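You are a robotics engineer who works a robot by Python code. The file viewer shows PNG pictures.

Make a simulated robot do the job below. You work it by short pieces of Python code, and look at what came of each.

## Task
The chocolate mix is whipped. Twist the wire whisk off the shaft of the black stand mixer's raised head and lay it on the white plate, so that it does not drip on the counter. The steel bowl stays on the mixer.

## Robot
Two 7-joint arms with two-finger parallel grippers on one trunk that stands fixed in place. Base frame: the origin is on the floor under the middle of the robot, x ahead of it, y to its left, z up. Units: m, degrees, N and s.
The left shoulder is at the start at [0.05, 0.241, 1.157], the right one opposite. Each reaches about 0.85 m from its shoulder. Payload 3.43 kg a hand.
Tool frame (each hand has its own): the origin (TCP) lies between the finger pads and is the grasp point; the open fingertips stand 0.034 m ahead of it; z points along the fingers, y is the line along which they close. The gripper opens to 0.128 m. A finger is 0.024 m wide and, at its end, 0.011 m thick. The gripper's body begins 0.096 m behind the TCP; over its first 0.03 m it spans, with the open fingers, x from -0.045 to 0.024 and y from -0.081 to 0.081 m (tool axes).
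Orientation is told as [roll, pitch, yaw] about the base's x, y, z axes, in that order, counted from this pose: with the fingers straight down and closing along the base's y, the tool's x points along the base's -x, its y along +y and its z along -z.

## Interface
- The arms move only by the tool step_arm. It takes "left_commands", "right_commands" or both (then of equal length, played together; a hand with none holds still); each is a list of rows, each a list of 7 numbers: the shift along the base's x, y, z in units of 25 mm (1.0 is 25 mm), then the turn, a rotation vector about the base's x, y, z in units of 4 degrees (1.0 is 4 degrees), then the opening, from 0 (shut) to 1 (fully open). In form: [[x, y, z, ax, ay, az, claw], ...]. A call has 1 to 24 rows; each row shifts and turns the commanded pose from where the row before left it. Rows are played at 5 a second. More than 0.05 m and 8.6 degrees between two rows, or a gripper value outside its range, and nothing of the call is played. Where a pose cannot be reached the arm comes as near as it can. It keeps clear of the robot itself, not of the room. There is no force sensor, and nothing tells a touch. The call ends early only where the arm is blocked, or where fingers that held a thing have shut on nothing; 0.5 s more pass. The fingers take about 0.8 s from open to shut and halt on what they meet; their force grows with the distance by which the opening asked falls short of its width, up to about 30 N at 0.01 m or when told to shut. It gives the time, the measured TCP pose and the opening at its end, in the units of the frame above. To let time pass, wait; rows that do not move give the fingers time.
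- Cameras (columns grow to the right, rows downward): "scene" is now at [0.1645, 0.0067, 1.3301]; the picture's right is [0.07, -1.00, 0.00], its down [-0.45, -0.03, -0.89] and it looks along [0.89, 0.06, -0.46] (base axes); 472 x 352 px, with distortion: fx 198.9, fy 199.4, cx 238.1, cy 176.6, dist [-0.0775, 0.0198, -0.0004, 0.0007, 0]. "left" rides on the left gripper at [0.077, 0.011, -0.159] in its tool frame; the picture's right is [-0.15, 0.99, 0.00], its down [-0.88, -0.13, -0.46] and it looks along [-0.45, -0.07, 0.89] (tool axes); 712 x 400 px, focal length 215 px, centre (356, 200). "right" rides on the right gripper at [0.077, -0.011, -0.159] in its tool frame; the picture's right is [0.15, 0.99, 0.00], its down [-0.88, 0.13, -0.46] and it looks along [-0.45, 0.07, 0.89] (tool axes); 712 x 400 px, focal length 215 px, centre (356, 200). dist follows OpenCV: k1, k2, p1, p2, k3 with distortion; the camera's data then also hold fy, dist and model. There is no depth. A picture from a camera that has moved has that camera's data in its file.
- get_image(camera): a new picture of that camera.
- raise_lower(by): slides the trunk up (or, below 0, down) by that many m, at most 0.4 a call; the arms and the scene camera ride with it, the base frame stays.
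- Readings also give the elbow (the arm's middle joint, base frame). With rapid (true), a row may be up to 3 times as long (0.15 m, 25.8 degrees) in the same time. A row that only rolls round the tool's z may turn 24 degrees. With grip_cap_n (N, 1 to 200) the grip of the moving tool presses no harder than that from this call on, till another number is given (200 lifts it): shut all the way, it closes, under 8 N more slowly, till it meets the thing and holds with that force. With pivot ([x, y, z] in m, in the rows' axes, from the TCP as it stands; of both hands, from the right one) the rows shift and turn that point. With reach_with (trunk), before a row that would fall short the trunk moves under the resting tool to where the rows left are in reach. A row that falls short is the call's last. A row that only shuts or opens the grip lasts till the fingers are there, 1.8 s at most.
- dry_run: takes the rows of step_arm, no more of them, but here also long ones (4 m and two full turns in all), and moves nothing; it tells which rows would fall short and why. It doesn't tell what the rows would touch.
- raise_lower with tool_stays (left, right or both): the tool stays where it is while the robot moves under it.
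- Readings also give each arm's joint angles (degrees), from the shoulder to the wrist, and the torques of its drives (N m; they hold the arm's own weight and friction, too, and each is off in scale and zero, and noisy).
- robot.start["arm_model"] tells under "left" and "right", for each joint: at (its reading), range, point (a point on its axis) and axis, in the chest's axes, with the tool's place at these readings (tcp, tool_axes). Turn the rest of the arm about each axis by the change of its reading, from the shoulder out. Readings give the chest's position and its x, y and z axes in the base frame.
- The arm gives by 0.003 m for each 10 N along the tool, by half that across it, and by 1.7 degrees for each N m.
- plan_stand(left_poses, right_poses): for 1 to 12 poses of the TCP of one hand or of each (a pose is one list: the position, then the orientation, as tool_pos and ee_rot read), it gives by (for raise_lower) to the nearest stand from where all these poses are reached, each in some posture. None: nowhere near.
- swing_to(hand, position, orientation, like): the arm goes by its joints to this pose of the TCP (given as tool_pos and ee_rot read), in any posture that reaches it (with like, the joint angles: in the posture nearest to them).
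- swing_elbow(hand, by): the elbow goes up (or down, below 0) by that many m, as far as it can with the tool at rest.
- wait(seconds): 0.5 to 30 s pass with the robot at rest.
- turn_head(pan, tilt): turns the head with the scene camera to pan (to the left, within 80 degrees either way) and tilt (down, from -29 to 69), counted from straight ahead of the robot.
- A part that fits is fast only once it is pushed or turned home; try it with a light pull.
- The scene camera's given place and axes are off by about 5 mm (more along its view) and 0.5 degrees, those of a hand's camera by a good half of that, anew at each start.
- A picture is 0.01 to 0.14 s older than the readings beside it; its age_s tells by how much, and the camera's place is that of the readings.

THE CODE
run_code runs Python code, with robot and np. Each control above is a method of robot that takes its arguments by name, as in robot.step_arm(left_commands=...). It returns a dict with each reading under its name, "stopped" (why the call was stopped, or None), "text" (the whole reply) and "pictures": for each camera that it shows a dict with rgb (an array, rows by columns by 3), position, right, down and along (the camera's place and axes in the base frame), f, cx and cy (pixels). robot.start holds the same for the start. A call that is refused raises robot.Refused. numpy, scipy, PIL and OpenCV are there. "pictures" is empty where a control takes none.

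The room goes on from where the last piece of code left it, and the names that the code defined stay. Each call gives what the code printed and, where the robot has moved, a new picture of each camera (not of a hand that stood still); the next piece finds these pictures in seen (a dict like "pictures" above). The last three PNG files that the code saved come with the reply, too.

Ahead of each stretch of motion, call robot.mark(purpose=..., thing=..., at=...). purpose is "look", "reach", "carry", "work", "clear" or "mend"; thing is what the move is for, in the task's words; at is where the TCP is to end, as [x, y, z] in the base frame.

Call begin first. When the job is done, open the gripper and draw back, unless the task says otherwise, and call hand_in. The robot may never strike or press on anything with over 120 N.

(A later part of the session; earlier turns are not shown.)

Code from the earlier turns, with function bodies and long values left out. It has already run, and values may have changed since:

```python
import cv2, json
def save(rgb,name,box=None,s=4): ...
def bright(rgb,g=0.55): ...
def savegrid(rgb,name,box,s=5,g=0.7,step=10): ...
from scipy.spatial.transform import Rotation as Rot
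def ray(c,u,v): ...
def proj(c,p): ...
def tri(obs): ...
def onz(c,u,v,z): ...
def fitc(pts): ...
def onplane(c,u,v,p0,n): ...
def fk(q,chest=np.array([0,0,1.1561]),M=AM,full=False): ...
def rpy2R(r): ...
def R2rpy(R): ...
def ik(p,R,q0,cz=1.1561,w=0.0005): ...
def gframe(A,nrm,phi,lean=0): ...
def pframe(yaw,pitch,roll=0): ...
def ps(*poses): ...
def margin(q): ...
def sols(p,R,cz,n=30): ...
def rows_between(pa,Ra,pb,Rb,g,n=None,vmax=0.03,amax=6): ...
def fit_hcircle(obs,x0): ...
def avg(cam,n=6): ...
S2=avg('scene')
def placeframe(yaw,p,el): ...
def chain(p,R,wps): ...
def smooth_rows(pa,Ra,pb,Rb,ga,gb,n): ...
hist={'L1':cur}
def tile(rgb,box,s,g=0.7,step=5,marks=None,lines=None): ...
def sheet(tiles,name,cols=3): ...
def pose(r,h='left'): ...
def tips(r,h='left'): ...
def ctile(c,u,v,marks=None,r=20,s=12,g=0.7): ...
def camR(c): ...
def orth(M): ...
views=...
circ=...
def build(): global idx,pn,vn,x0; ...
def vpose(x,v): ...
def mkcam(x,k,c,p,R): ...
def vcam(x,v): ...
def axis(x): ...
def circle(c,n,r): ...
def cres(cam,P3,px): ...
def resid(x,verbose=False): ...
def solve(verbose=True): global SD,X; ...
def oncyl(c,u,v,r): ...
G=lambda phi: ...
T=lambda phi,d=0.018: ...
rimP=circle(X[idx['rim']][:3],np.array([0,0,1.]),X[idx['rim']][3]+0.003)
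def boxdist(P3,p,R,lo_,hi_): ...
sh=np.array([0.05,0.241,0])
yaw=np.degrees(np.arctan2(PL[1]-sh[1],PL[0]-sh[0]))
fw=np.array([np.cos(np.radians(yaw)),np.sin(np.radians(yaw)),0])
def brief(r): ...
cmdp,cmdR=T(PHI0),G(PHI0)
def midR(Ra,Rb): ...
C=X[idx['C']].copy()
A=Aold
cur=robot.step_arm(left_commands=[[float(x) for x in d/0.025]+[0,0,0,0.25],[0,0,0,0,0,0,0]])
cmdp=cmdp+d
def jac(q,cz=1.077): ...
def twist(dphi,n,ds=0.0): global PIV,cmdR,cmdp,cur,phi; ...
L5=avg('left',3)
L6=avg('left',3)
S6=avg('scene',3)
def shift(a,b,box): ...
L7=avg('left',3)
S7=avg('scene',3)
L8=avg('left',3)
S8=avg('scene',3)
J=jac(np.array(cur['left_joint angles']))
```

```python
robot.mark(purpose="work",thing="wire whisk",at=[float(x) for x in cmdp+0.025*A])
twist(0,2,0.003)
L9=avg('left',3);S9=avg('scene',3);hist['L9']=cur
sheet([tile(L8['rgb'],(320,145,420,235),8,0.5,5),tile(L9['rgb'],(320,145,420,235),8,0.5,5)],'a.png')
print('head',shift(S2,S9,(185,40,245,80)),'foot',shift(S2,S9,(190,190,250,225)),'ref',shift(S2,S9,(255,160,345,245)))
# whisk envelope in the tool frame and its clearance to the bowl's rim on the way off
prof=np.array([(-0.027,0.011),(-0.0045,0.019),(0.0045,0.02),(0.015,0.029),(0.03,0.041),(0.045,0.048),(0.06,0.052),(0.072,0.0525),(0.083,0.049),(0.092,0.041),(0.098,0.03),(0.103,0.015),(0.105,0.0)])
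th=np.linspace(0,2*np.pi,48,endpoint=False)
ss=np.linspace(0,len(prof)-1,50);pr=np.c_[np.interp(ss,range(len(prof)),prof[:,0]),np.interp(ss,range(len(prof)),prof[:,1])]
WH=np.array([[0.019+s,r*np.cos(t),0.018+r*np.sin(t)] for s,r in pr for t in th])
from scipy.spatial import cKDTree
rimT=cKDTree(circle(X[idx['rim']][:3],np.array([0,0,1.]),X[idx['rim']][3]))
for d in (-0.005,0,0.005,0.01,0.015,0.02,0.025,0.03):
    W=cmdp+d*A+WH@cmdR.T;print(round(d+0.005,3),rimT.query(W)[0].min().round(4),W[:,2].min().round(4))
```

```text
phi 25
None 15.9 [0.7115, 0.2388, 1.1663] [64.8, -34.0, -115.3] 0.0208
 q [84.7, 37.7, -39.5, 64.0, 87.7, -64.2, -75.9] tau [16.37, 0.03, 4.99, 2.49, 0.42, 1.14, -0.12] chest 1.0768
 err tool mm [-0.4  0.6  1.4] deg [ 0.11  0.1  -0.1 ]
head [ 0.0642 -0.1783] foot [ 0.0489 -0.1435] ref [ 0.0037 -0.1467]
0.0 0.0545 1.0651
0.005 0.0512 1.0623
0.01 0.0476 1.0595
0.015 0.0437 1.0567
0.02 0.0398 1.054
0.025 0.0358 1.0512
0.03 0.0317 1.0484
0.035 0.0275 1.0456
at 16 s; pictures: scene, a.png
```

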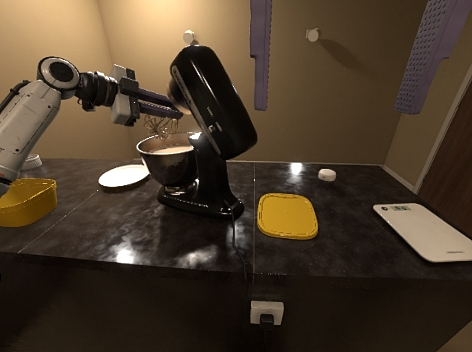

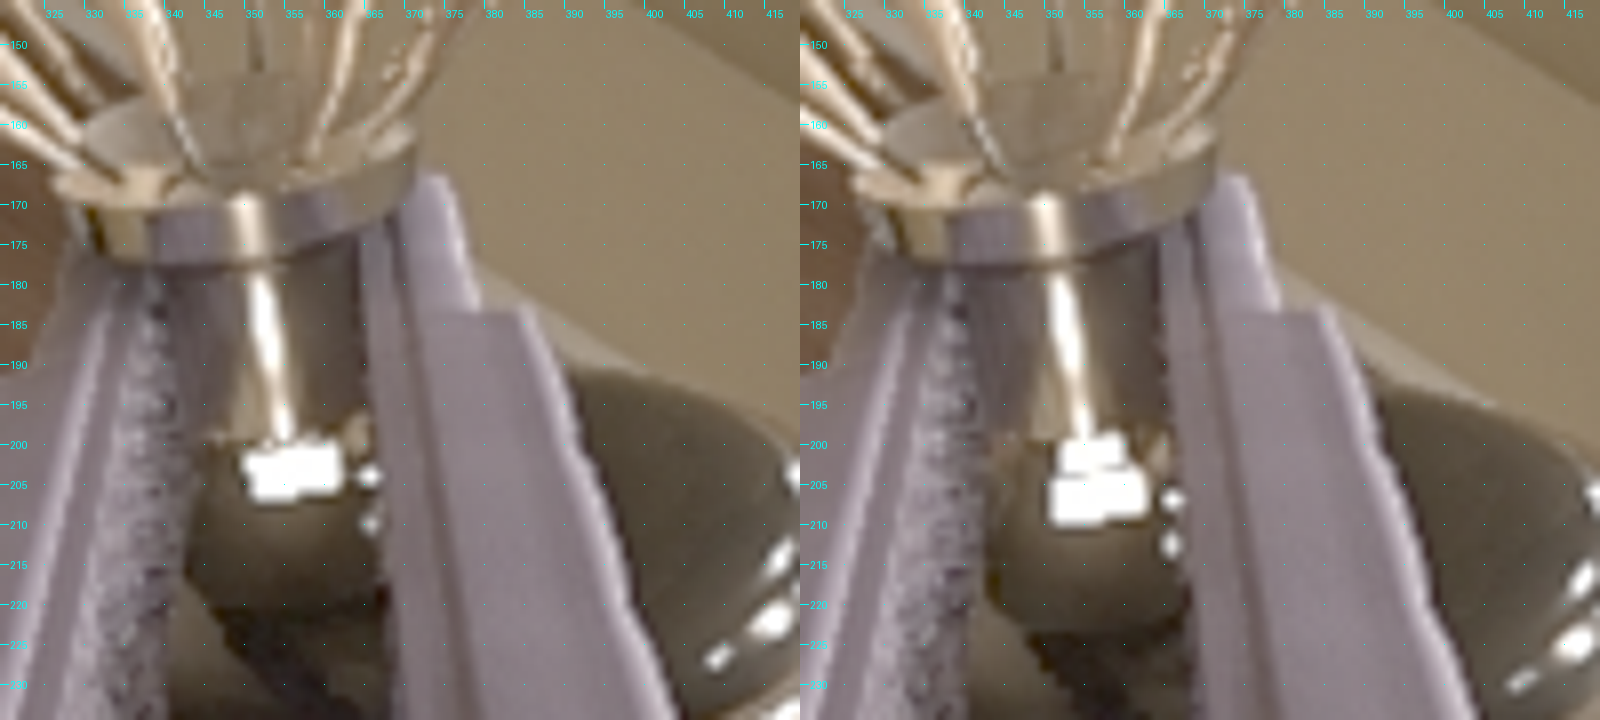

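```python
robot.mark(purpose="work",thing="wire whisk",at=[float(x) for x in cmdp+0.028*A])
twist(0,4,0.028)
L10=avg('left',3);S10=avg('scene',3);hist['L10']=cur
sheet([tile(L9['rgb'],(320,150,420,255),8,0.5,5),tile(L10['rgb'],(320,150,420,255),8,0.5,5)],'a.png')
tile(S10['rgb'],(90,70,210,200),8,0.7,10).save('b.png')
print('head',shift(S2,S10,(185,40,245,80)),'foot',shift(S2,S10,(190,190,250,225)),'ref',shift(S2,S10,(255,160,345,245)))
```

```text
phi 25
None 17.1 [0.7201, 0.2597, 1.1515] [64.8, -34.1, -115.4] 0.0208
 q [83.7, 37.7, -38.3, 59.8, 89.3, -64.4, -81.2] tau [16.39, 0.37, 4.89, 3.45, 0.44, 1.34, -0.07] chest 1.0768
 err tool mm [-1.4  0.4  0.1] deg [ 0.17 -0.02 -0.15]
head [ 0.0424 -0.1628] foot [ 0.0193 -0.1562] ref [ 0.0251 -0.1357]
at 17 s; pictures: scene, left, a.png, b.png
```

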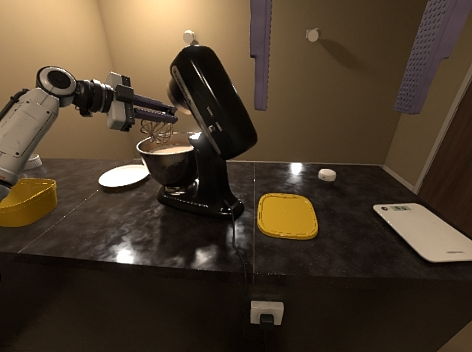

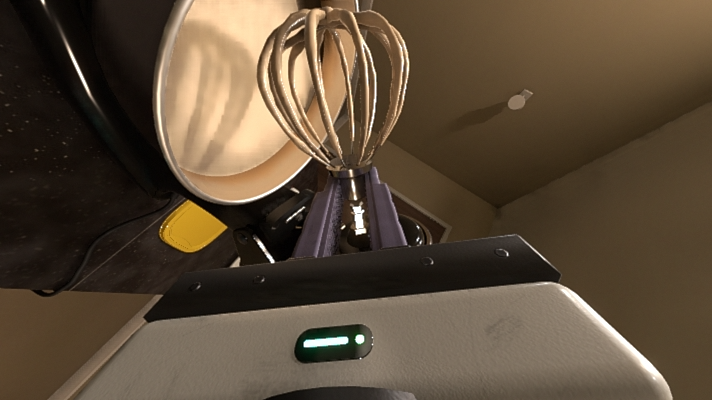

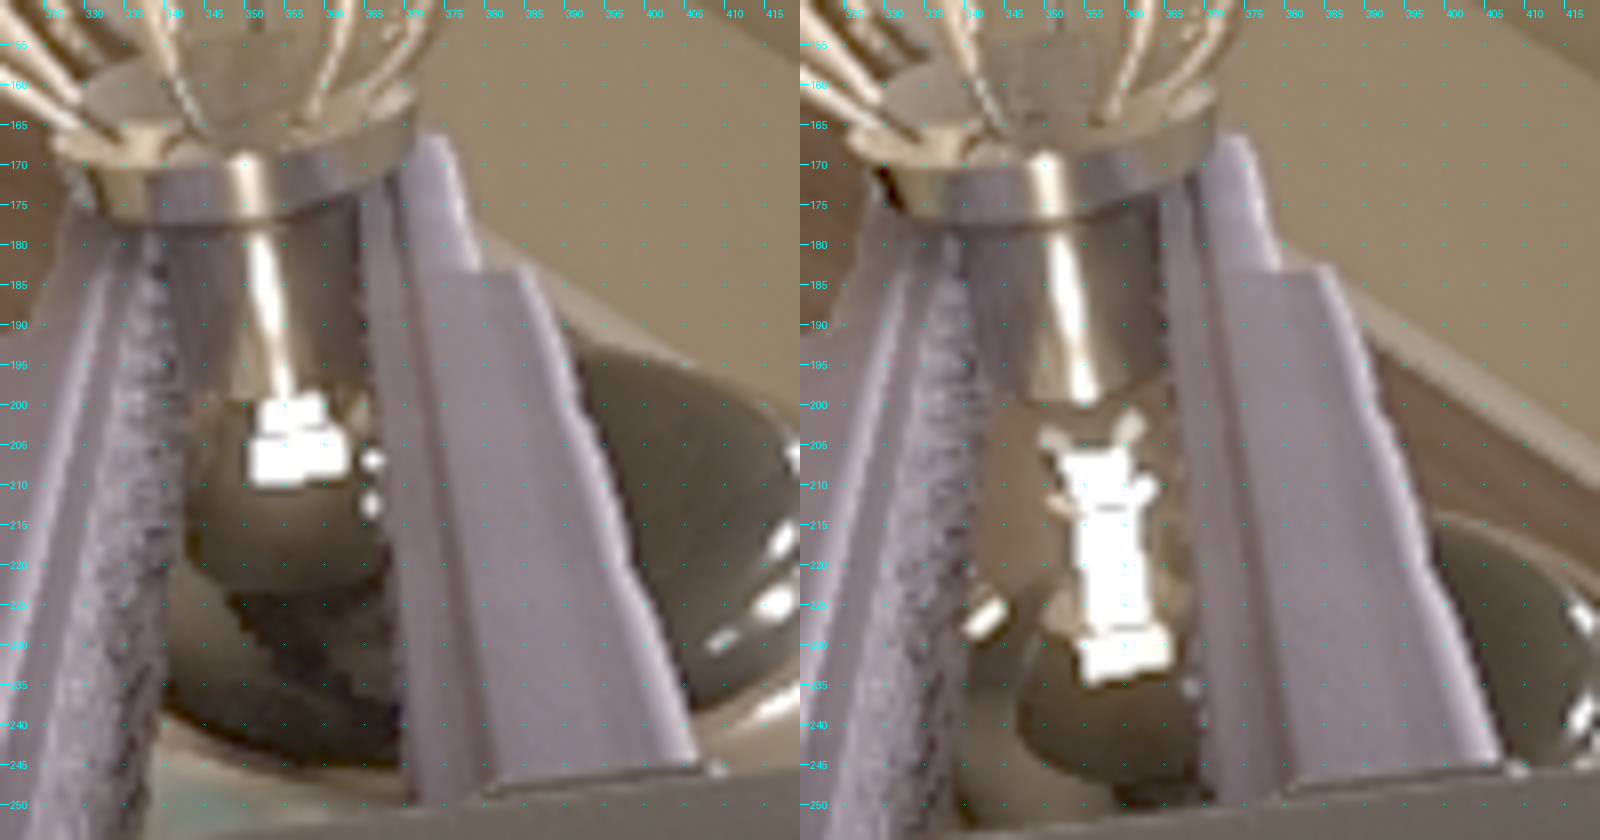

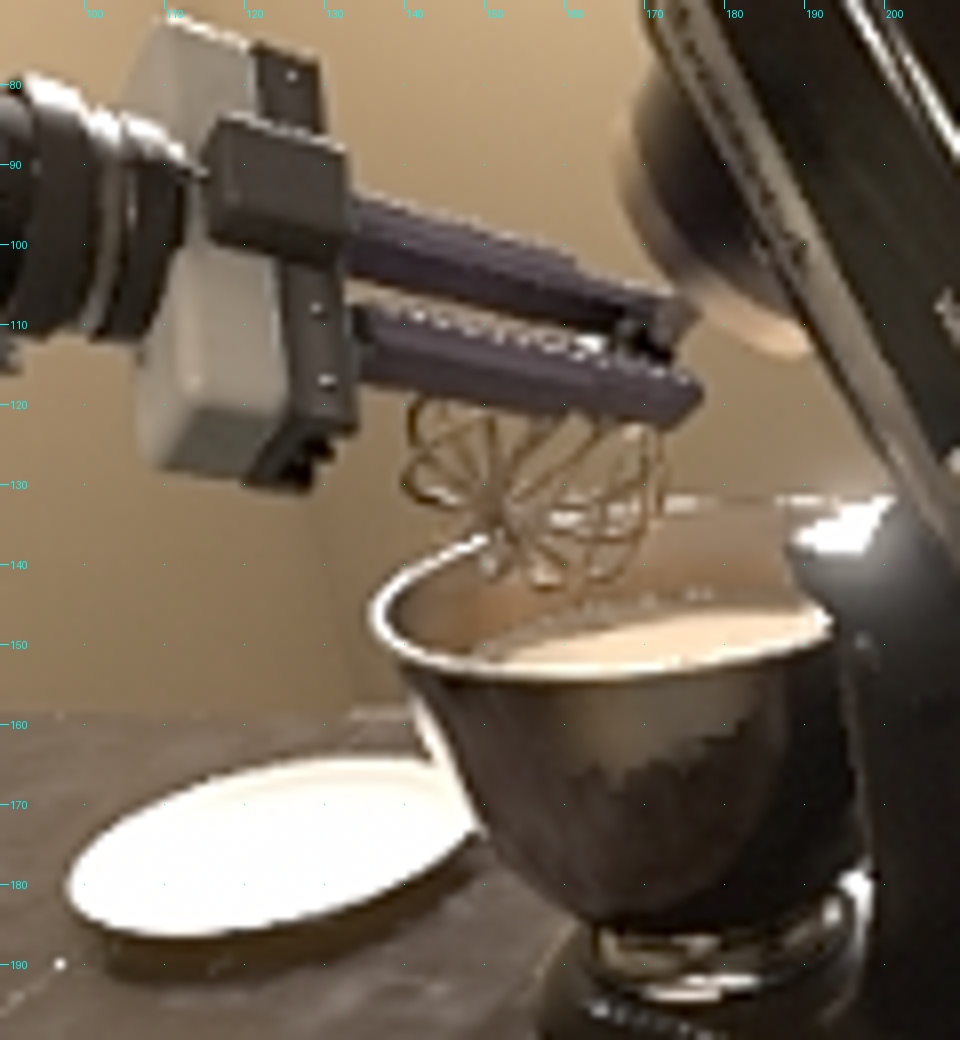

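```python
from scipy.interpolate import CubicSpline, PchipInterpolator
from scipy.spatial.transform import RotationSpline
GP=np.array([0,0,0.018]);KP=np.array([0.085,0,0.018])
g0=cmdp+cmdR@GP;print(g0,cmdp+cmdR@KP)
Rend=pframe(16,35,25)
gs=[g0,g0+[0.012,0.035,0.003],np.array([0.775,0.385,1.125]),np.array([0.802,0.468,1.01])]
ts=[0,0.22,0.6,1]
rv=Rot.from_matrix(Rend@cmdR.T).as_rotvec();print(np.degrees(np.linalg.norm(rv)))
fr=PchipInterpolator(ts,[0,0.3,0.7,1]);sp=CubicSpline(ts,gs,bc_type='natural')
n=16;v=np.minimum(1,np.minimum((np.arange(n)+0.7)/3.5,(n-np.arange(n)-0.3)/3));u=np.r_[0,np.cumsum(v)]/v.sum()
path=[]
shaft_tip=C-0.002*A
for t in u:
    R=Rot.from_rotvec(rv*fr(t)).as_matrix()@cmdR;g=sp(t);p=g-R@GP;path.append((p,R))
    W=p+WH@R.T;wr=p-0.236*R[:,2]
    print(round(t,2),(p+R@KP).round(3),'rim',rimT.query(W)[0].min().round(3),'shaft',round(boxdist(np.array([C-s*A for s in np.linspace(0.002,0.05,10)]),p,R,[-0.012,-0.023,-0.1],[0.012,0.023,0.034]),3),'body',round(boxdist(rimP,p,R,[-0.045,-0.081,-0.16],[0.1,0.081,-0.096]),3),'reach',np.linalg.norm(wr-[0.05,0.241,1.077]).round(3))
def path_rows(path,g=0):
    rows=[]
    for (pa,Ra),(pb,Rb) in zip(path[:-1],path[1:]): rows+=rows_between(pa,Ra,pb,Rb,g,1)
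    return rows
rows=path_rows(path);ra=np.array(rows);print(np.linalg.norm(ra[:,:3],axis=1).max()*0.025,np.linalg.norm(ra[:,3:6],axis=1).max()*4)
print(robot.dry_run(left_commands=rows)['text'])
```

```text
[0.7332 0.2499 1.1441] [0.7635 0.3135 1.0967]
60.409928189082144
0.0 [0.763 0.314 1.097] rim 0.029 shaft 0.004 body 0.05 reach 0.549
0.02 [0.764 0.317 1.098] rim 0.028 shaft 0.006 body 0.053 reach 0.549
0.05 [0.764 0.325 1.102] rim 0.024 shaft 0.01 body 0.06 reach 0.55
0.11 [0.765 0.338 1.109] rim 0.02 shaft 0.018 body 0.071 reach 0.551
0.19 [0.766 0.355 1.117] rim 0.015 shaft 0.031 body 0.084 reach 0.553
0.26 [0.768 0.374 1.124] rim 0.017 shaft 0.047 body 0.094 reach 0.558
0.34 [0.771 0.395 1.131] rim 0.027 shaft 0.067 body 0.101 reach 0.563
0.41 [0.774 0.417 1.135] rim 0.04 shaft 0.088 body 0.101 reach 0.569
0.49 [0.778 0.439 1.136] rim 0.052 shaft 0.11 body 0.095 reach 0.574
0.57 [0.782 0.461 1.133] rim 0.06 shaft 0.129 body 0.086 reach 0.578
0.64 [0.785 0.48  1.125] rim 0.053 shaft 0.145 body 0.076 reach 0.58
0.72 [0.789 0.497 1.112] rim 0.05 shaft 0.156 body 0.065 reach 0.58
0.79 [0.792 0.512 1.096] rim 0.056 shaft 0.164 body 0.056 reach 0.58
0.87 [0.795 0.526 1.077] rim 0.066 shaft 0.173 body 0.046 reach 0.58
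0.94 [0.798 0.538 1.057] rim 0.081 shaft 0.184 body 0.037 reach 0.581
0.98 [0.8   0.545 1.045] rim 0.093 shaft 0.192 body 0.032 reach 0.582
1.0 [0.801 0.548 1.039] rim 0.099 shaft 0.196 body 0.031 reach 0.583
0.02822485294564367 6.065821085376507
every row is in reach
at 17 s; pictures: scene
```

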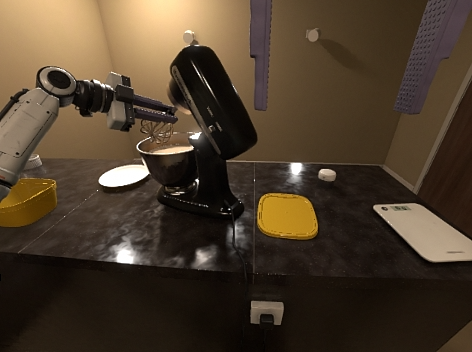

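```python
Rend=pframe(yaw,40,80)
gend=sh+0.79*fw+[0,0,0.985]
gs=[g0,g0+[0.013,0.036,0.011],np.array([0.782,0.425,1.125]),gend]
ts=[0,0.2,0.6,1]
sp=CubicSpline(ts,gs,bc_type='natural')
rs=RotationSpline(ts,Rot.from_matrix([cmdR,pframe(-26,21,-14),pframe(2,28,32),Rend]))
n=21;v=np.minimum(1,np.minimum((np.arange(n)+0.9)/3,(n-np.arange(n)-0.2)/3));u=np.r_[0,np.cumsum(v)]/v.sum()
path=[]
for t in u:
    R=rs(t).as_matrix();g=sp(t);p=g-R@GP;path.append((p,R))
    W=p+WH@R.T;wr=p-0.236*R[:,2]
    print(round(t,2),g.round(3),(p+R@KP).round(3),'rim',rimT.query(W)[0].min().round(3),'shaft',round(boxdist(np.array([C-s*A for s in np.linspace(0.002,0.05,10)]),p,R,[-0.012,-0.023,-0.1],[0.012,0.023,0.034]),3),'body',round(boxdist(rimP,p,R,[-0.045,-0.081,-0.16],[0.1,0.081,-0.096]),3),'reach',np.linalg.norm(wr-[0.05,0.241,1.077]).round(3))
rows=path_rows(path);ra=np.array(rows);print(np.linalg.norm(ra[:,:3],axis=1).max()*0.025,np.linalg.norm(ra[:,3:6],axis=1).max()*4)
Rp=pframe(yaw,42,85);g=sh+0.795*fw+[0,0,0.892]
print(robot.dry_run(left_commands=rows+rows_between(*path[-1],g-Rp@GP,Rp,0,3))['text'])
```

```text
0.0 [0.733 0.25  1.144] [0.763 0.314 1.097] rim 0.029 shaft 0.004 body 0.05 reach 0.549
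0.02 [0.734 0.252 1.145] [0.765 0.317 1.1  ] rim 0.028 shaft 0.006 body 0.052 reach 0.548
0.05 [0.736 0.257 1.147] [0.767 0.325 1.107] rim 0.027 shaft 0.009 body 0.056 reach 0.545
0.1 [0.739 0.265 1.151] [0.77  0.337 1.117] rim 0.025 shaft 0.016 body 0.064 reach 0.54
0.16 [0.743 0.276 1.153] [0.773 0.351 1.127] rim 0.025 shaft 0.027 body 0.071 reach 0.535
0.21 [0.747 0.288 1.155] [0.776 0.366 1.138] rim 0.03 shaft 0.04 body 0.078 reach 0.533
0.26 [0.752 0.303 1.156] [0.779 0.383 1.147] rim 0.04 shaft 0.057 body 0.082 reach 0.533
0.32 [0.757 0.321 1.156] [0.782 0.402 1.155] rim 0.053 shaft 0.076 body 0.081 reach 0.534
0.37 [0.762 0.34  1.155] [0.784 0.422 1.162] rim 0.066 shaft 0.095 body 0.079 reach 0.538
0.42 [0.767 0.36  1.151] [0.788 0.441 1.167] rim 0.078 shaft 0.114 body 0.079 reach 0.543
0.48 [0.772 0.381 1.146] [0.791 0.46  1.169] rim 0.078 shaft 0.13 body 0.082 reach 0.548
0.53 [0.777 0.401 1.139] [0.795 0.478 1.169] rim 0.075 shaft 0.146 body 0.087 reach 0.555
0.58 [0.781 0.419 1.129] [0.799 0.493 1.166] rim 0.076 shaft 0.159 body 0.093 reach 0.561
0.64 [0.784 0.436 1.116] [0.804 0.506 1.16 ] rim 0.081 shaft 0.171 body 0.096 reach 0.567
0.69 [0.786 0.451 1.101] [0.809 0.517 1.15 ] rim 0.085 shaft 0.182 body 0.094 reach 0.573
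0.74 [0.788 0.465 1.084] [0.814 0.526 1.138] rim 0.089 shaft 0.191 body 0.087 reach 0.579
0.8 [0.789 0.477 1.066] [0.819 0.533 1.123] rim 0.096 shaft 0.199 body 0.074 reach 0.584
0.85 [0.79  0.488 1.046] [0.824 0.538 1.105] rim 0.107 shaft 0.209 body 0.056 reach 0.589
0.9 [0.79  0.499 1.024] [0.829 0.543 1.086] rim 0.121 shaft 0.22 body 0.034 reach 0.593
0.95 [0.79  0.508 1.004] [0.833 0.546 1.067] rim 0.131 shaft 0.231 body 0.022 reach 0.597
0.99 [0.79  0.514 0.991] [0.835 0.548 1.055] rim 0.135 shaft 0.24 body 0.026 reach 0.599
1.0 [0.79  0.516 0.985] [0.836 0.549 1.049] rim 0.136 shaft 0.243 body 0.027 reach 0.6
0.022935674114100125 5.973367731333123
every row is in reach
at 17 s; pictures: scene
```

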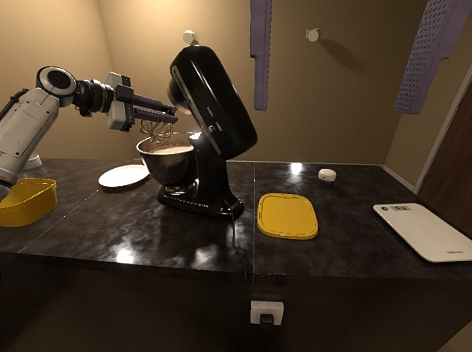

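```python
gs=[g0,g0+[0.013,0.036,0.011],np.array([0.782,0.445,1.12]),gend]
sp=CubicSpline(ts,gs,bc_type='natural')
n=18;v=np.minimum(1,np.minimum((np.arange(n)+0.9)/3,(n-np.arange(n)-0.2)/3));u=np.r_[0,np.cumsum(v)]/v.sum()
path=[];cl=[]
for t in u:
    R=rs(t).as_matrix();g=sp(t);p=g-R@GP;path.append((p,R));W=p+WH@R.T
    cl.append([rimT.query(W)[0].min(),boxdist(np.array([C-s*A for s in np.linspace(0.002,0.05,10)]),p,R,[-0.012,-0.023,-0.1],[0.012,0.023,0.034]),boxdist(rimP,p,R,[-0.045,-0.081,-0.16],[0.1,0.081,-0.096])])
cl=np.array(cl);print(cl.T.round(3))
rows=path_rows(path)
ok=robot.dry_run(left_commands=rows+rows_between(*path[-1],sh+0.795*fw+[0,0,0.892]-Rp@GP,Rp,0,3))['text'];print(ok)
if 'every' in ok and cl[:,0].min()>0.02 and cl[:,2].min()>0.02 and cl[1:,1].min()>=cl[0,1]:
    robot.mark(purpose="carry",thing="wire whisk",at=[float(x) for x in sh+0.795*fw+[0,0,0.892]-Rp@GP])
    cur=robot.step_arm(left_commands=rows);cmdp,cmdR=path[-1];brief(cur)
    L11=avg('left',4);S11=avg('scene',4);hist['L11']=cur
    c11=mkcam(X,'left',L11,cmdp,cmdR);q=X[idx['plate']]
    tile(L11['rgb'],(150,0,560,300),3.5,0.9,20,lines=[proj(c11,circle(q[:3],np.array([0,0,1.]),q[3]))]).save('a.png')
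    tile(S11['rgb'],(40,90,190,210),8,0.7,10).save('b.png')
```

```text
[[0.029 0.028 0.027 0.025 0.027 0.037 0.052 0.069 0.078 0.077 0.084 0.094
  0.1   0.106 0.114 0.125 0.135 0.136 0.136]
 [0.004 0.006 0.01  0.019 0.033 0.054 0.079 0.106 0.131 0.154 0.174 0.19
  0.202 0.21  0.217 0.225 0.234 0.24  0.243]
 [0.05  0.052 0.057 0.066 0.075 0.081 0.081 0.08  0.083 0.092 0.101 0.104
  0.1   0.089 0.069 0.044 0.026 0.027 0.027]]
every row is in reach
None 21.1 [0.7787, 0.5112, 0.9966] [11.9, 48.8, -144.1] 0.0208
 q [90.6, 33.3, -64.1, 29.3, 54.1, -54.6, -153.2] tau [18.53, 0.41, 3.18, 2.91, -0.25, 1.1, -0.01] chest 1.0774
 err tool mm [0.5 0.7 0.7] deg [-0.08 -0.15 -0.14]
at 21 s; pictures: scene, left, a.png, b.png
```

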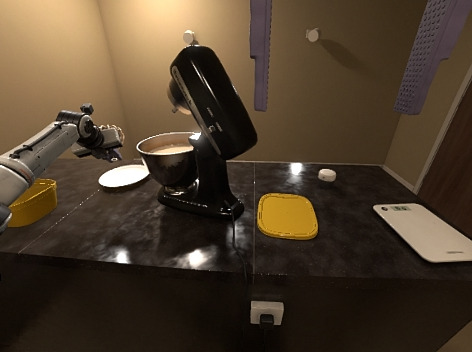

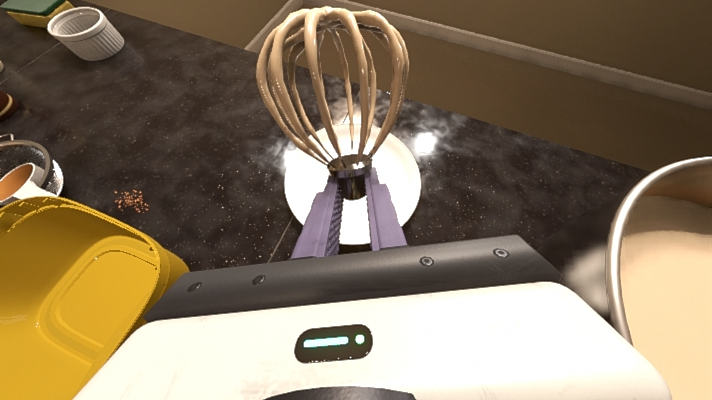

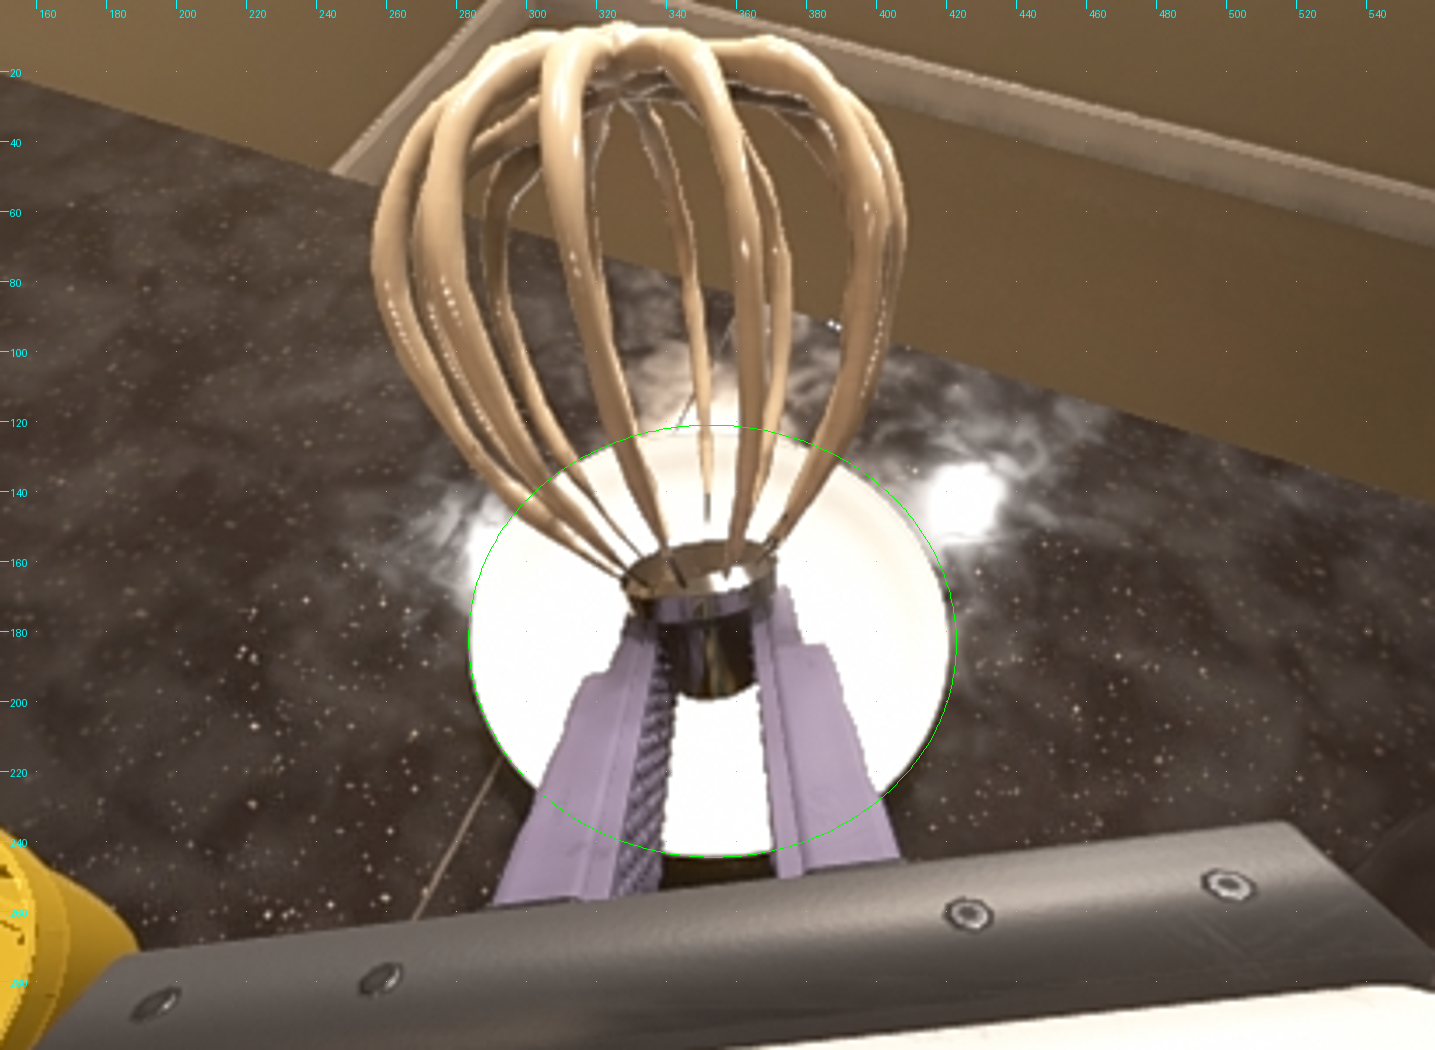

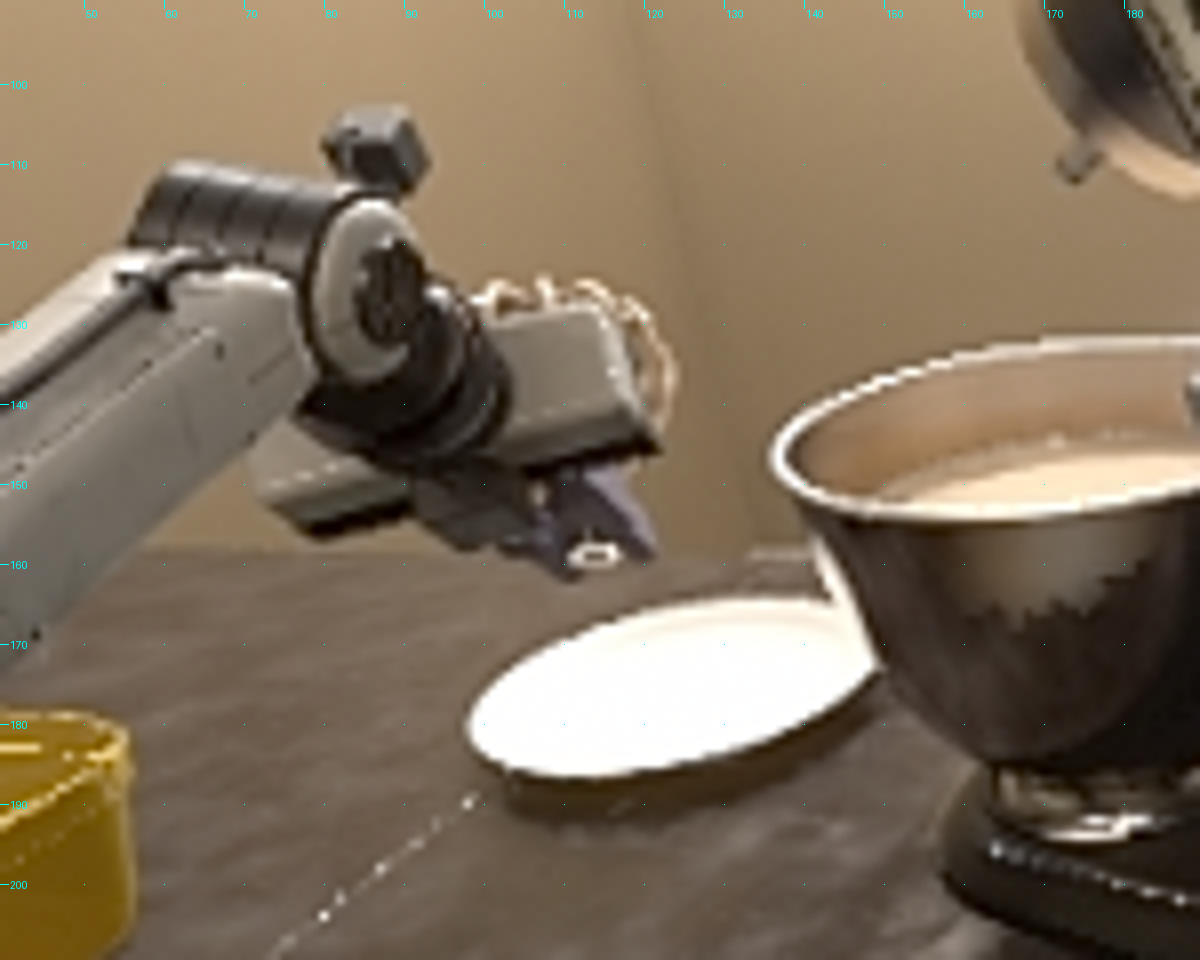

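```python
from scipy.ndimage import map_coordinates
p,R=pose(cur);views['L11']=('left',L11,(p+cmdp)/2,midR(R,cmdR))
gray=L11['rgb'].mean(2);e=[]
for a in list(range(-35,45,10))+[83,90,97]+list(range(145,195,10)):
    rr=np.arange(54,76,0.1);uu=353+rr*np.cos(np.radians(a));vv=183+rr*np.sin(np.radians(a))
    val=map_coordinates(gray,[vv,uu],order=3);i=np.argmin(np.gradient(val));e.append((uu[i],vv[i]))
e+=[(341,123.8),(374,126.3),(320,130)]
circ['plate']['L11']=e
solve(False)
c11=vcam(X,'L11');q=X[idx['plate']];print(cres(c11,circle(q[:3],np.array([0,0,1.]),q[3]),e).round(1))
cs0,cs2,cr0,cr1,cl0=[vcam(X,v) for v in ('S0','S2','R0','R1','L0')]
for z in (0.855,0.86,0.865,0.87):
    print(z,'seam y',[round(onz(c,u_,v_,z)[1],4) for c,u_,v_ in ((c11,280,240),(cs2,97,190),(cs2,80,204),(cs0,103,208),(cl0,477.5,170))],'far edge x',[round(onz(c,u_,v_,z)[0],4) for c,u_,v_ in ((c11,244,49),(c11,500,124.5),(cs2,112,159),(cs0,120,172.3))])
im=np.clip((L11['rgb']-200)/55,0,1)**2*255
sheet([tile(im,(275,110,430,255),5,1,10,lines=[proj(c11,circle(np.r_[q[:2],0.868],np.array([0,0,1.]),0.07))]),tile(np.clip((S11['rgb']-200)/55,0,1)**2*255,(92,155,156,200),12,1,5,lines=[proj(cs2,circle(np.r_[q[:2],0.868],np.array([0,0,1.]),0.07))])],'a.png')
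```

```text
scene [-0.0021 -0.0001  0.0058 -0.0152 -0.0061  0.0045] [0.0012 0.0011 0.001  0.0024 0.0022 0.0021]
left [ 0.0021 -0.0001  0.0005 -0.0044  0.0019 -0.0009] [0.0005 0.0005 0.0007 0.0021 0.0018 0.0019]
right [-0.0039 -0.0004  0.0033 -0.0023 -0.0006 -0.0014] [0.0008 0.0007 0.0008 0.0031 0.003  0.0032]
lid [ 0.6641 -0.1003  0.8664] [0.0018 0.0013 0.0018]
logo [ 0.5132 -0.4834  0.8764] [0.003  0.0049 0.0044]
timer [ 0.8221 -0.2512  0.9087] [0.0032 0.0024 0.0023]
btn [ 0.6788 -0.4037  0.8807] [0.002  0.0027 0.0021]
lcd [ 0.684  -0.4575  0.88  ] [0.0021 0.003  0.0022]
lamp2 [ 2.6431 -0.581   1.607 ] [0.0317 0.0115 0.0069]
lamp1 [2.6502 0.7398 1.6081] [0.2262 0.0667 0.0298]
c1 [2.2086 0.2981 2.2817] [0.0375 0.0045 0.0254]
c2 [1.7572 0.6595 2.2882] [0.0178 0.0045 0.016 ]
c3 [1.7834 0.6653 2.4652] [0.0194 0.0048 0.0195]
lever [0.6036 0.1038 1.1357] [0.0026 0.002  0.0017]
cord [0.6667 0.0876 0.897 ] [0.0053 0.0024 0.0057]
C [0.7279 0.2397 1.152 ] [0.001  0.0007 0.0006]
ang [64.8362 56.2232] [0.5153 0.2518]
tiplen [0.0986] [0.0008]
sl [0.011] [0.0002]
cage [0.0511] [0.0008]
boss [0.0145] [0.0003]
rim [0.7564 0.263  1.0555 0.1077] [0.0014 0.001  0.0007 0.0007]
plate [0.8552 0.541  0.8789 0.0999] [0.0013 0.0009 0.0016 0.0007]
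plan [0.7275 0.1984 1.1921 0.0529 0.02  ] [0.0014 0.0013 0.0008 0.0005 0.0005]
[ 0.1 -0.1  0.1 -0.2  0.1 -0.1  0.1  0.  -0.  -0.1 -0.1 -0.1  0.   0.1
 -0.1 -0.1 -0.1 -0.1 -0.1]
0.855 seam y [np.float64(0.6024), np.float64(0.6093), np.float64(0.606), np.float64(0.6046), np.float64(0.6009)] far edge x [np.float64(1.0635), np.float64(1.0689), np.float64(1.0645), np.float64(1.0667)]
0.86 seam y [np.float64(0.6005), np.float64(0.6017), np.float64(0.5984), np.float64(0.5983), np.float64(0.5982)] far edge x [np.float64(1.0577), np.float64(1.063), np.float64(1.0531), np.float64(1.0572)]
0.865 seam y [np.float64(0.5986), np.float64(0.594), np.float64(0.5908), np.float64(0.592), np.float64(0.5955)] far edge x [np.float64(1.0519), np.float64(1.0571), np.float64(1.0417), np.float64(1.0477)]
0.87 seam y [np.float64(0.5967), np.float64(0.5864), np.float64(0.5832), np.float64(0.5857), np.float64(0.5928)] far edge x [np.float64(1.0461), np.float64(1.0512), np.float64(1.0303), np.float64(1.0382)]
at 21 s; pictures: a.png
```

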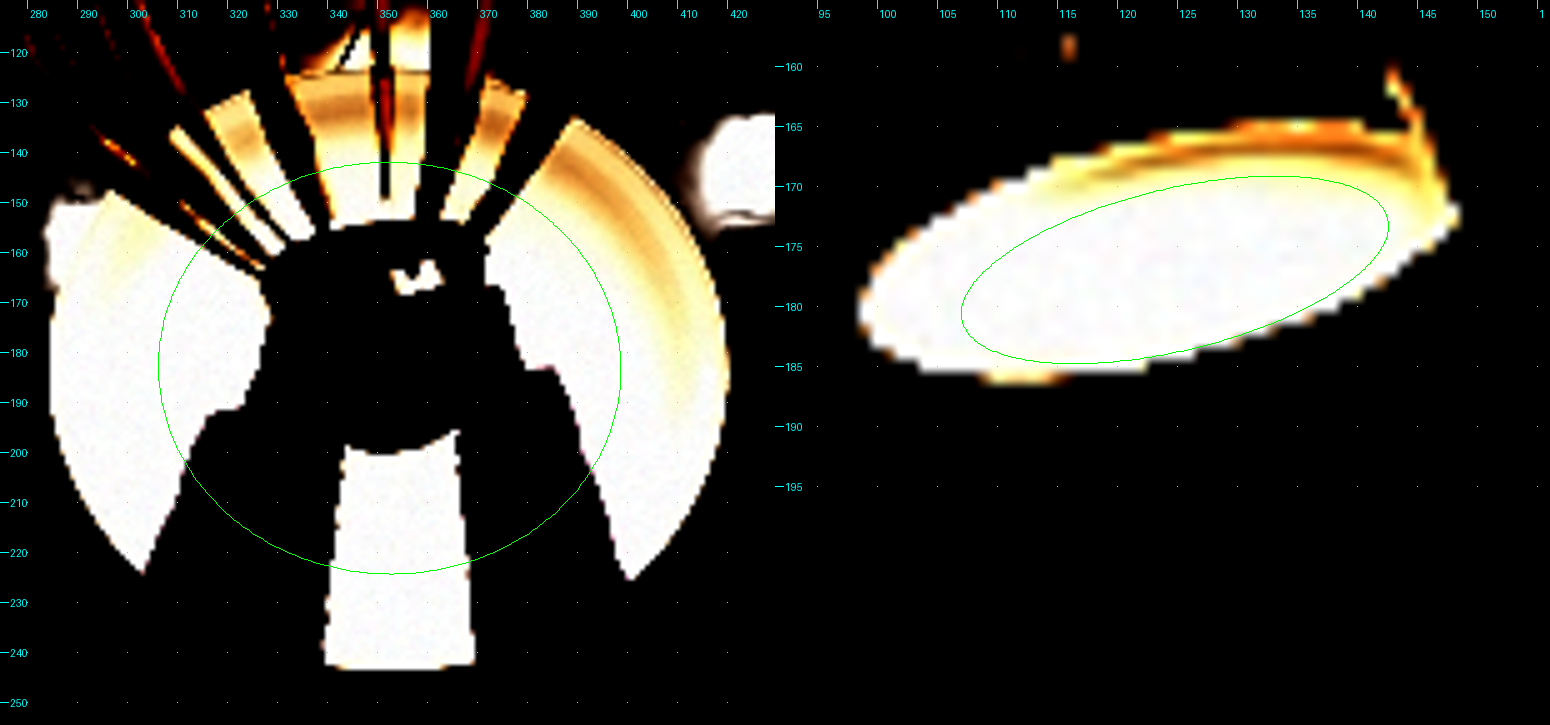

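```python
PL=X[idx['plate']][:3].copy();yaw=np.degrees(np.arctan2(PL[1]-sh[1],PL[0]-sh[0]));fw=np.array([np.cos(np.radians(yaw)),np.sin(np.radians(yaw)),0])
print(yaw,(PL-sh)@fw)
for z in (0.92,0.93,0.94,0.95):
    print(z,[onz(c11,u_,v_,z)[:2].round(3) for u_,v_ in ((60,197),(130,229),(160,255),(158,285))],[onz(cs0,u_,v_,z)[:2].round(3) for u_,v_ in ((66.5,202),(60,210),(45,220),(35,198))])
print('box foot',onz(c11,188,268,0.86))
Rp=pframe(yaw,43,88);gfin=sh+0.793*fw+[0,0,0.893];pfin=gfin-Rp@GP
print([ (pfin+Rp@np.array([-0.024,sy*0.081,zz])).round(3) for sy in(-1,1) for zz in (-0.096,-0.16)])
rows=smooth_rows(cmdp,cmdR,pfin,Rp,0,0,9)
print(robot.dry_run(left_commands=rows)['text'])
print((pfin+np.array([[-0.012,sy*0.022,0.034] for sy in(-1,1)])@Rp.T), (pfin+WH@Rp.T)[:,2].min())
```

```text
20.431611397242524 0.8592976892430871
0.92 [array([0.68 , 0.837]), array([0.679, 0.736]), array([0.669, 0.687]), array([0.644, 0.668])] [array([0.695, 0.691]), array([0.648, 0.674]), array([0.594, 0.679]), array([0.709, 0.846])]
0.93 [array([0.681, 0.823]), array([0.681, 0.726]), array([0.671, 0.678]), array([0.647, 0.661])] [array([0.682, 0.674]), array([0.636, 0.657]), array([0.583, 0.662]), array([0.696, 0.825])]
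0.94 [array([0.682, 0.808]), array([0.682, 0.715]), array([0.672, 0.67 ]), array([0.65 , 0.653])] [array([0.669, 0.658]), array([0.624, 0.641]), array([0.573, 0.646]), array([0.682, 0.805])]
0.95 [array([0.684, 0.793]), array([0.683, 0.705]), array([0.674, 0.662]), array([0.653, 0.646])] [array([0.656, 0.641]), array([0.613, 0.625]), array([0.562, 0.629]), array([0.669, 0.784])]
box foot [0.6579 0.6928 0.86  ]
[array([0.67 , 0.557, 0.951]), array([0.626, 0.541, 0.995]), array([0.73 , 0.407, 0.955]), array([0.686, 0.391, 0.999])]
every row is in reach
[[0.7884 0.5391 0.8728]
 [0.8047 0.4982 0.8739]] 0.8796507525936752
at 21 s; pictures: scene
```

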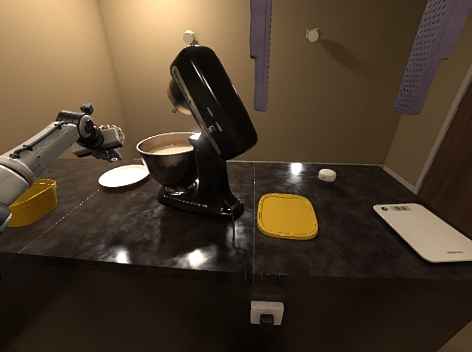

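```python
robot.mark(purpose="carry",thing="wire whisk",at=[float(x) for x in pfin])
cur=robot.step_arm(left_commands=rows);cmdp,cmdR=pfin,Rp;brief(cur)
L12=avg('left',4);S12=avg('scene',4);hist['L12']=cur
c12=mkcam(X,'left',L12,cmdp,cmdR);q=X[idx['plate']]
tile(L12['rgb'],(210,0,480,260),4,1.0,20,lines=[proj(c12,circle(q[:3],np.array([0,0,1.]),q[3]))]).save('a.png')
tile(S12['rgb'],(70,130,170,210),10,0.9,10).save('b.png')
```

```text
None 23.6 [0.7804, 0.5148, 0.9062] [2.3, 47.2, -156.5] 0.0208
 q [84.0, 29.5, -62.8, 20.6, 55.9, -47.0, -164.8] tau [18.59, 0.36, 2.1, 3.05, -0.28, 1.14, 0.0] chest 1.0774
 err tool mm [ 0.9 -1.6 -0.5] deg [-0.06  0.24 -0.08]
at 24 s; pictures: scene, left, a.png, b.png
```

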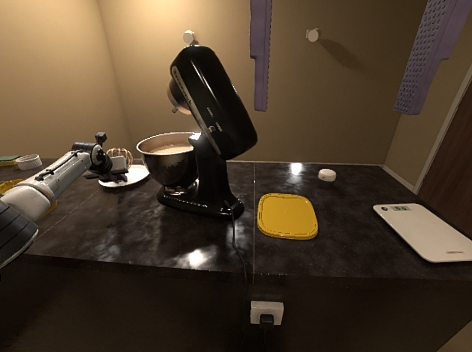

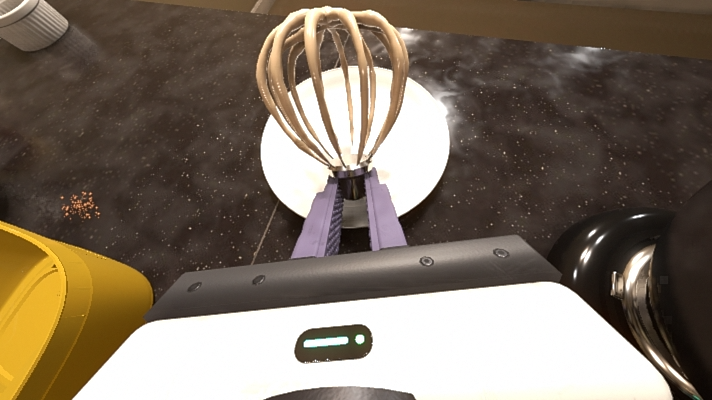

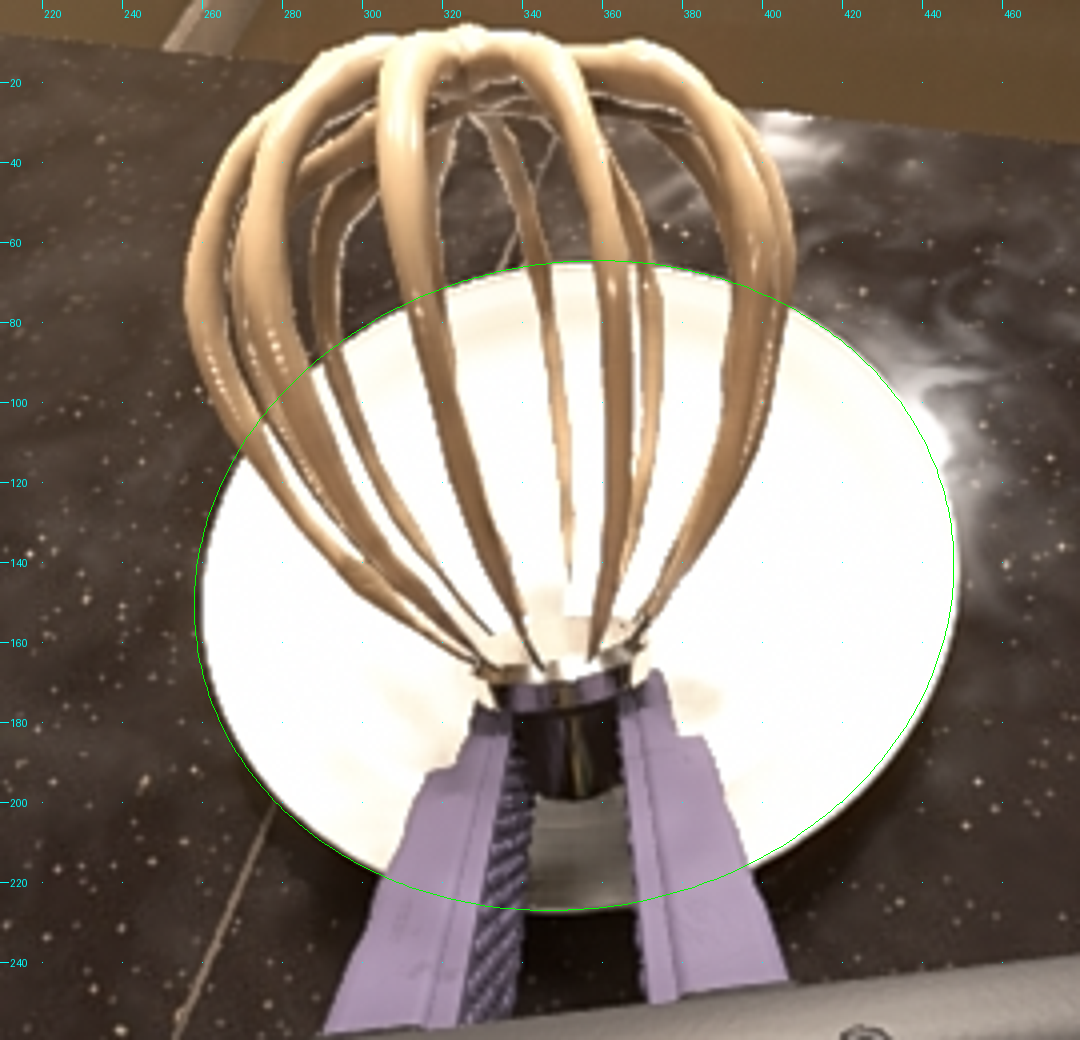

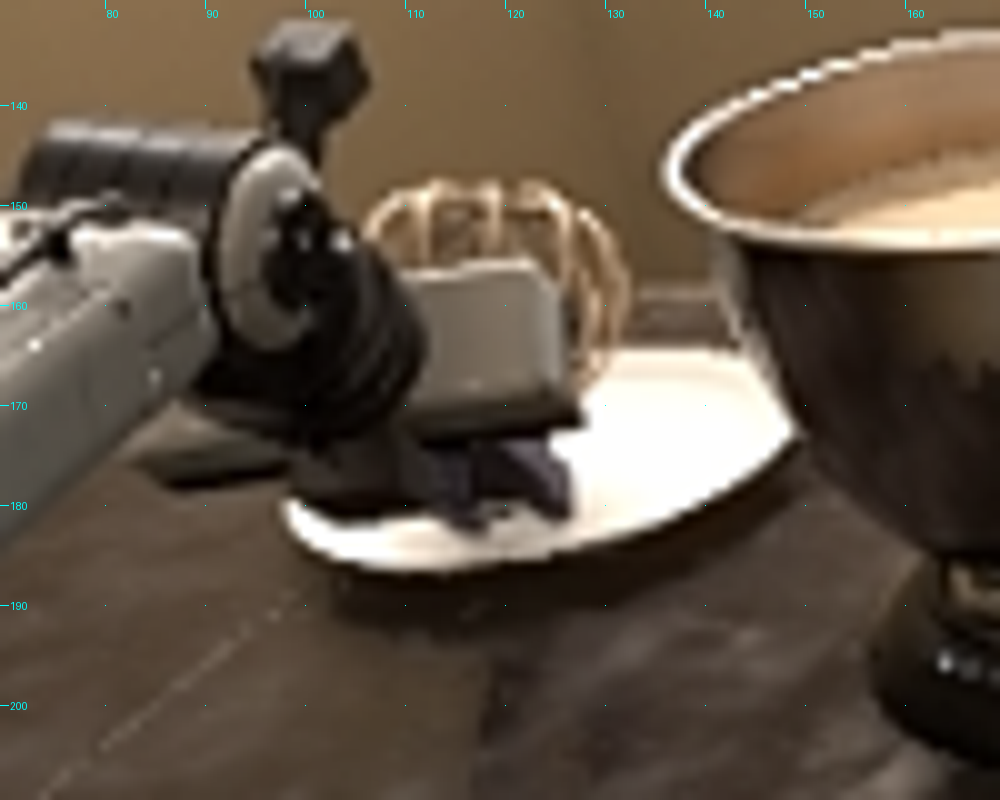

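```python
robot.mark(purpose="carry",thing="wire whisk",at=[float(x) for x in cmdp+[0,0,-0.002]])
cur=robot.step_arm(left_commands=[[0,0,-0.08,0,0,0,0],[0,0,0,0,0,0,0]],grip_cap_n=4);cmdp=cmdp+[0,0,-0.002];brief(cur)
L13=avg('left',3)
sheet([tile(L12['rgb'],(240,0,460,240),3.5,1.0,20),tile(L13['rgb'],(240,0,460,240),3.5,1.0,20)],'a.png')
```

```text
None 24.4 [0.7818, 0.512, 0.9042] [2.2, 47.0, -156.6] 0.0211
 q [83.7, 29.5, -62.9, 20.9, 55.7, -47.0, -164.5] tau [18.57, 1.17, 2.57, 2.37, -0.13, 1.06, -0.1] chest 1.0774
 err tool mm [ 1.   1.5 -0.2] deg [-0.03  0.04 -0.02]
at 24 s; pictures: scene, a.png
```

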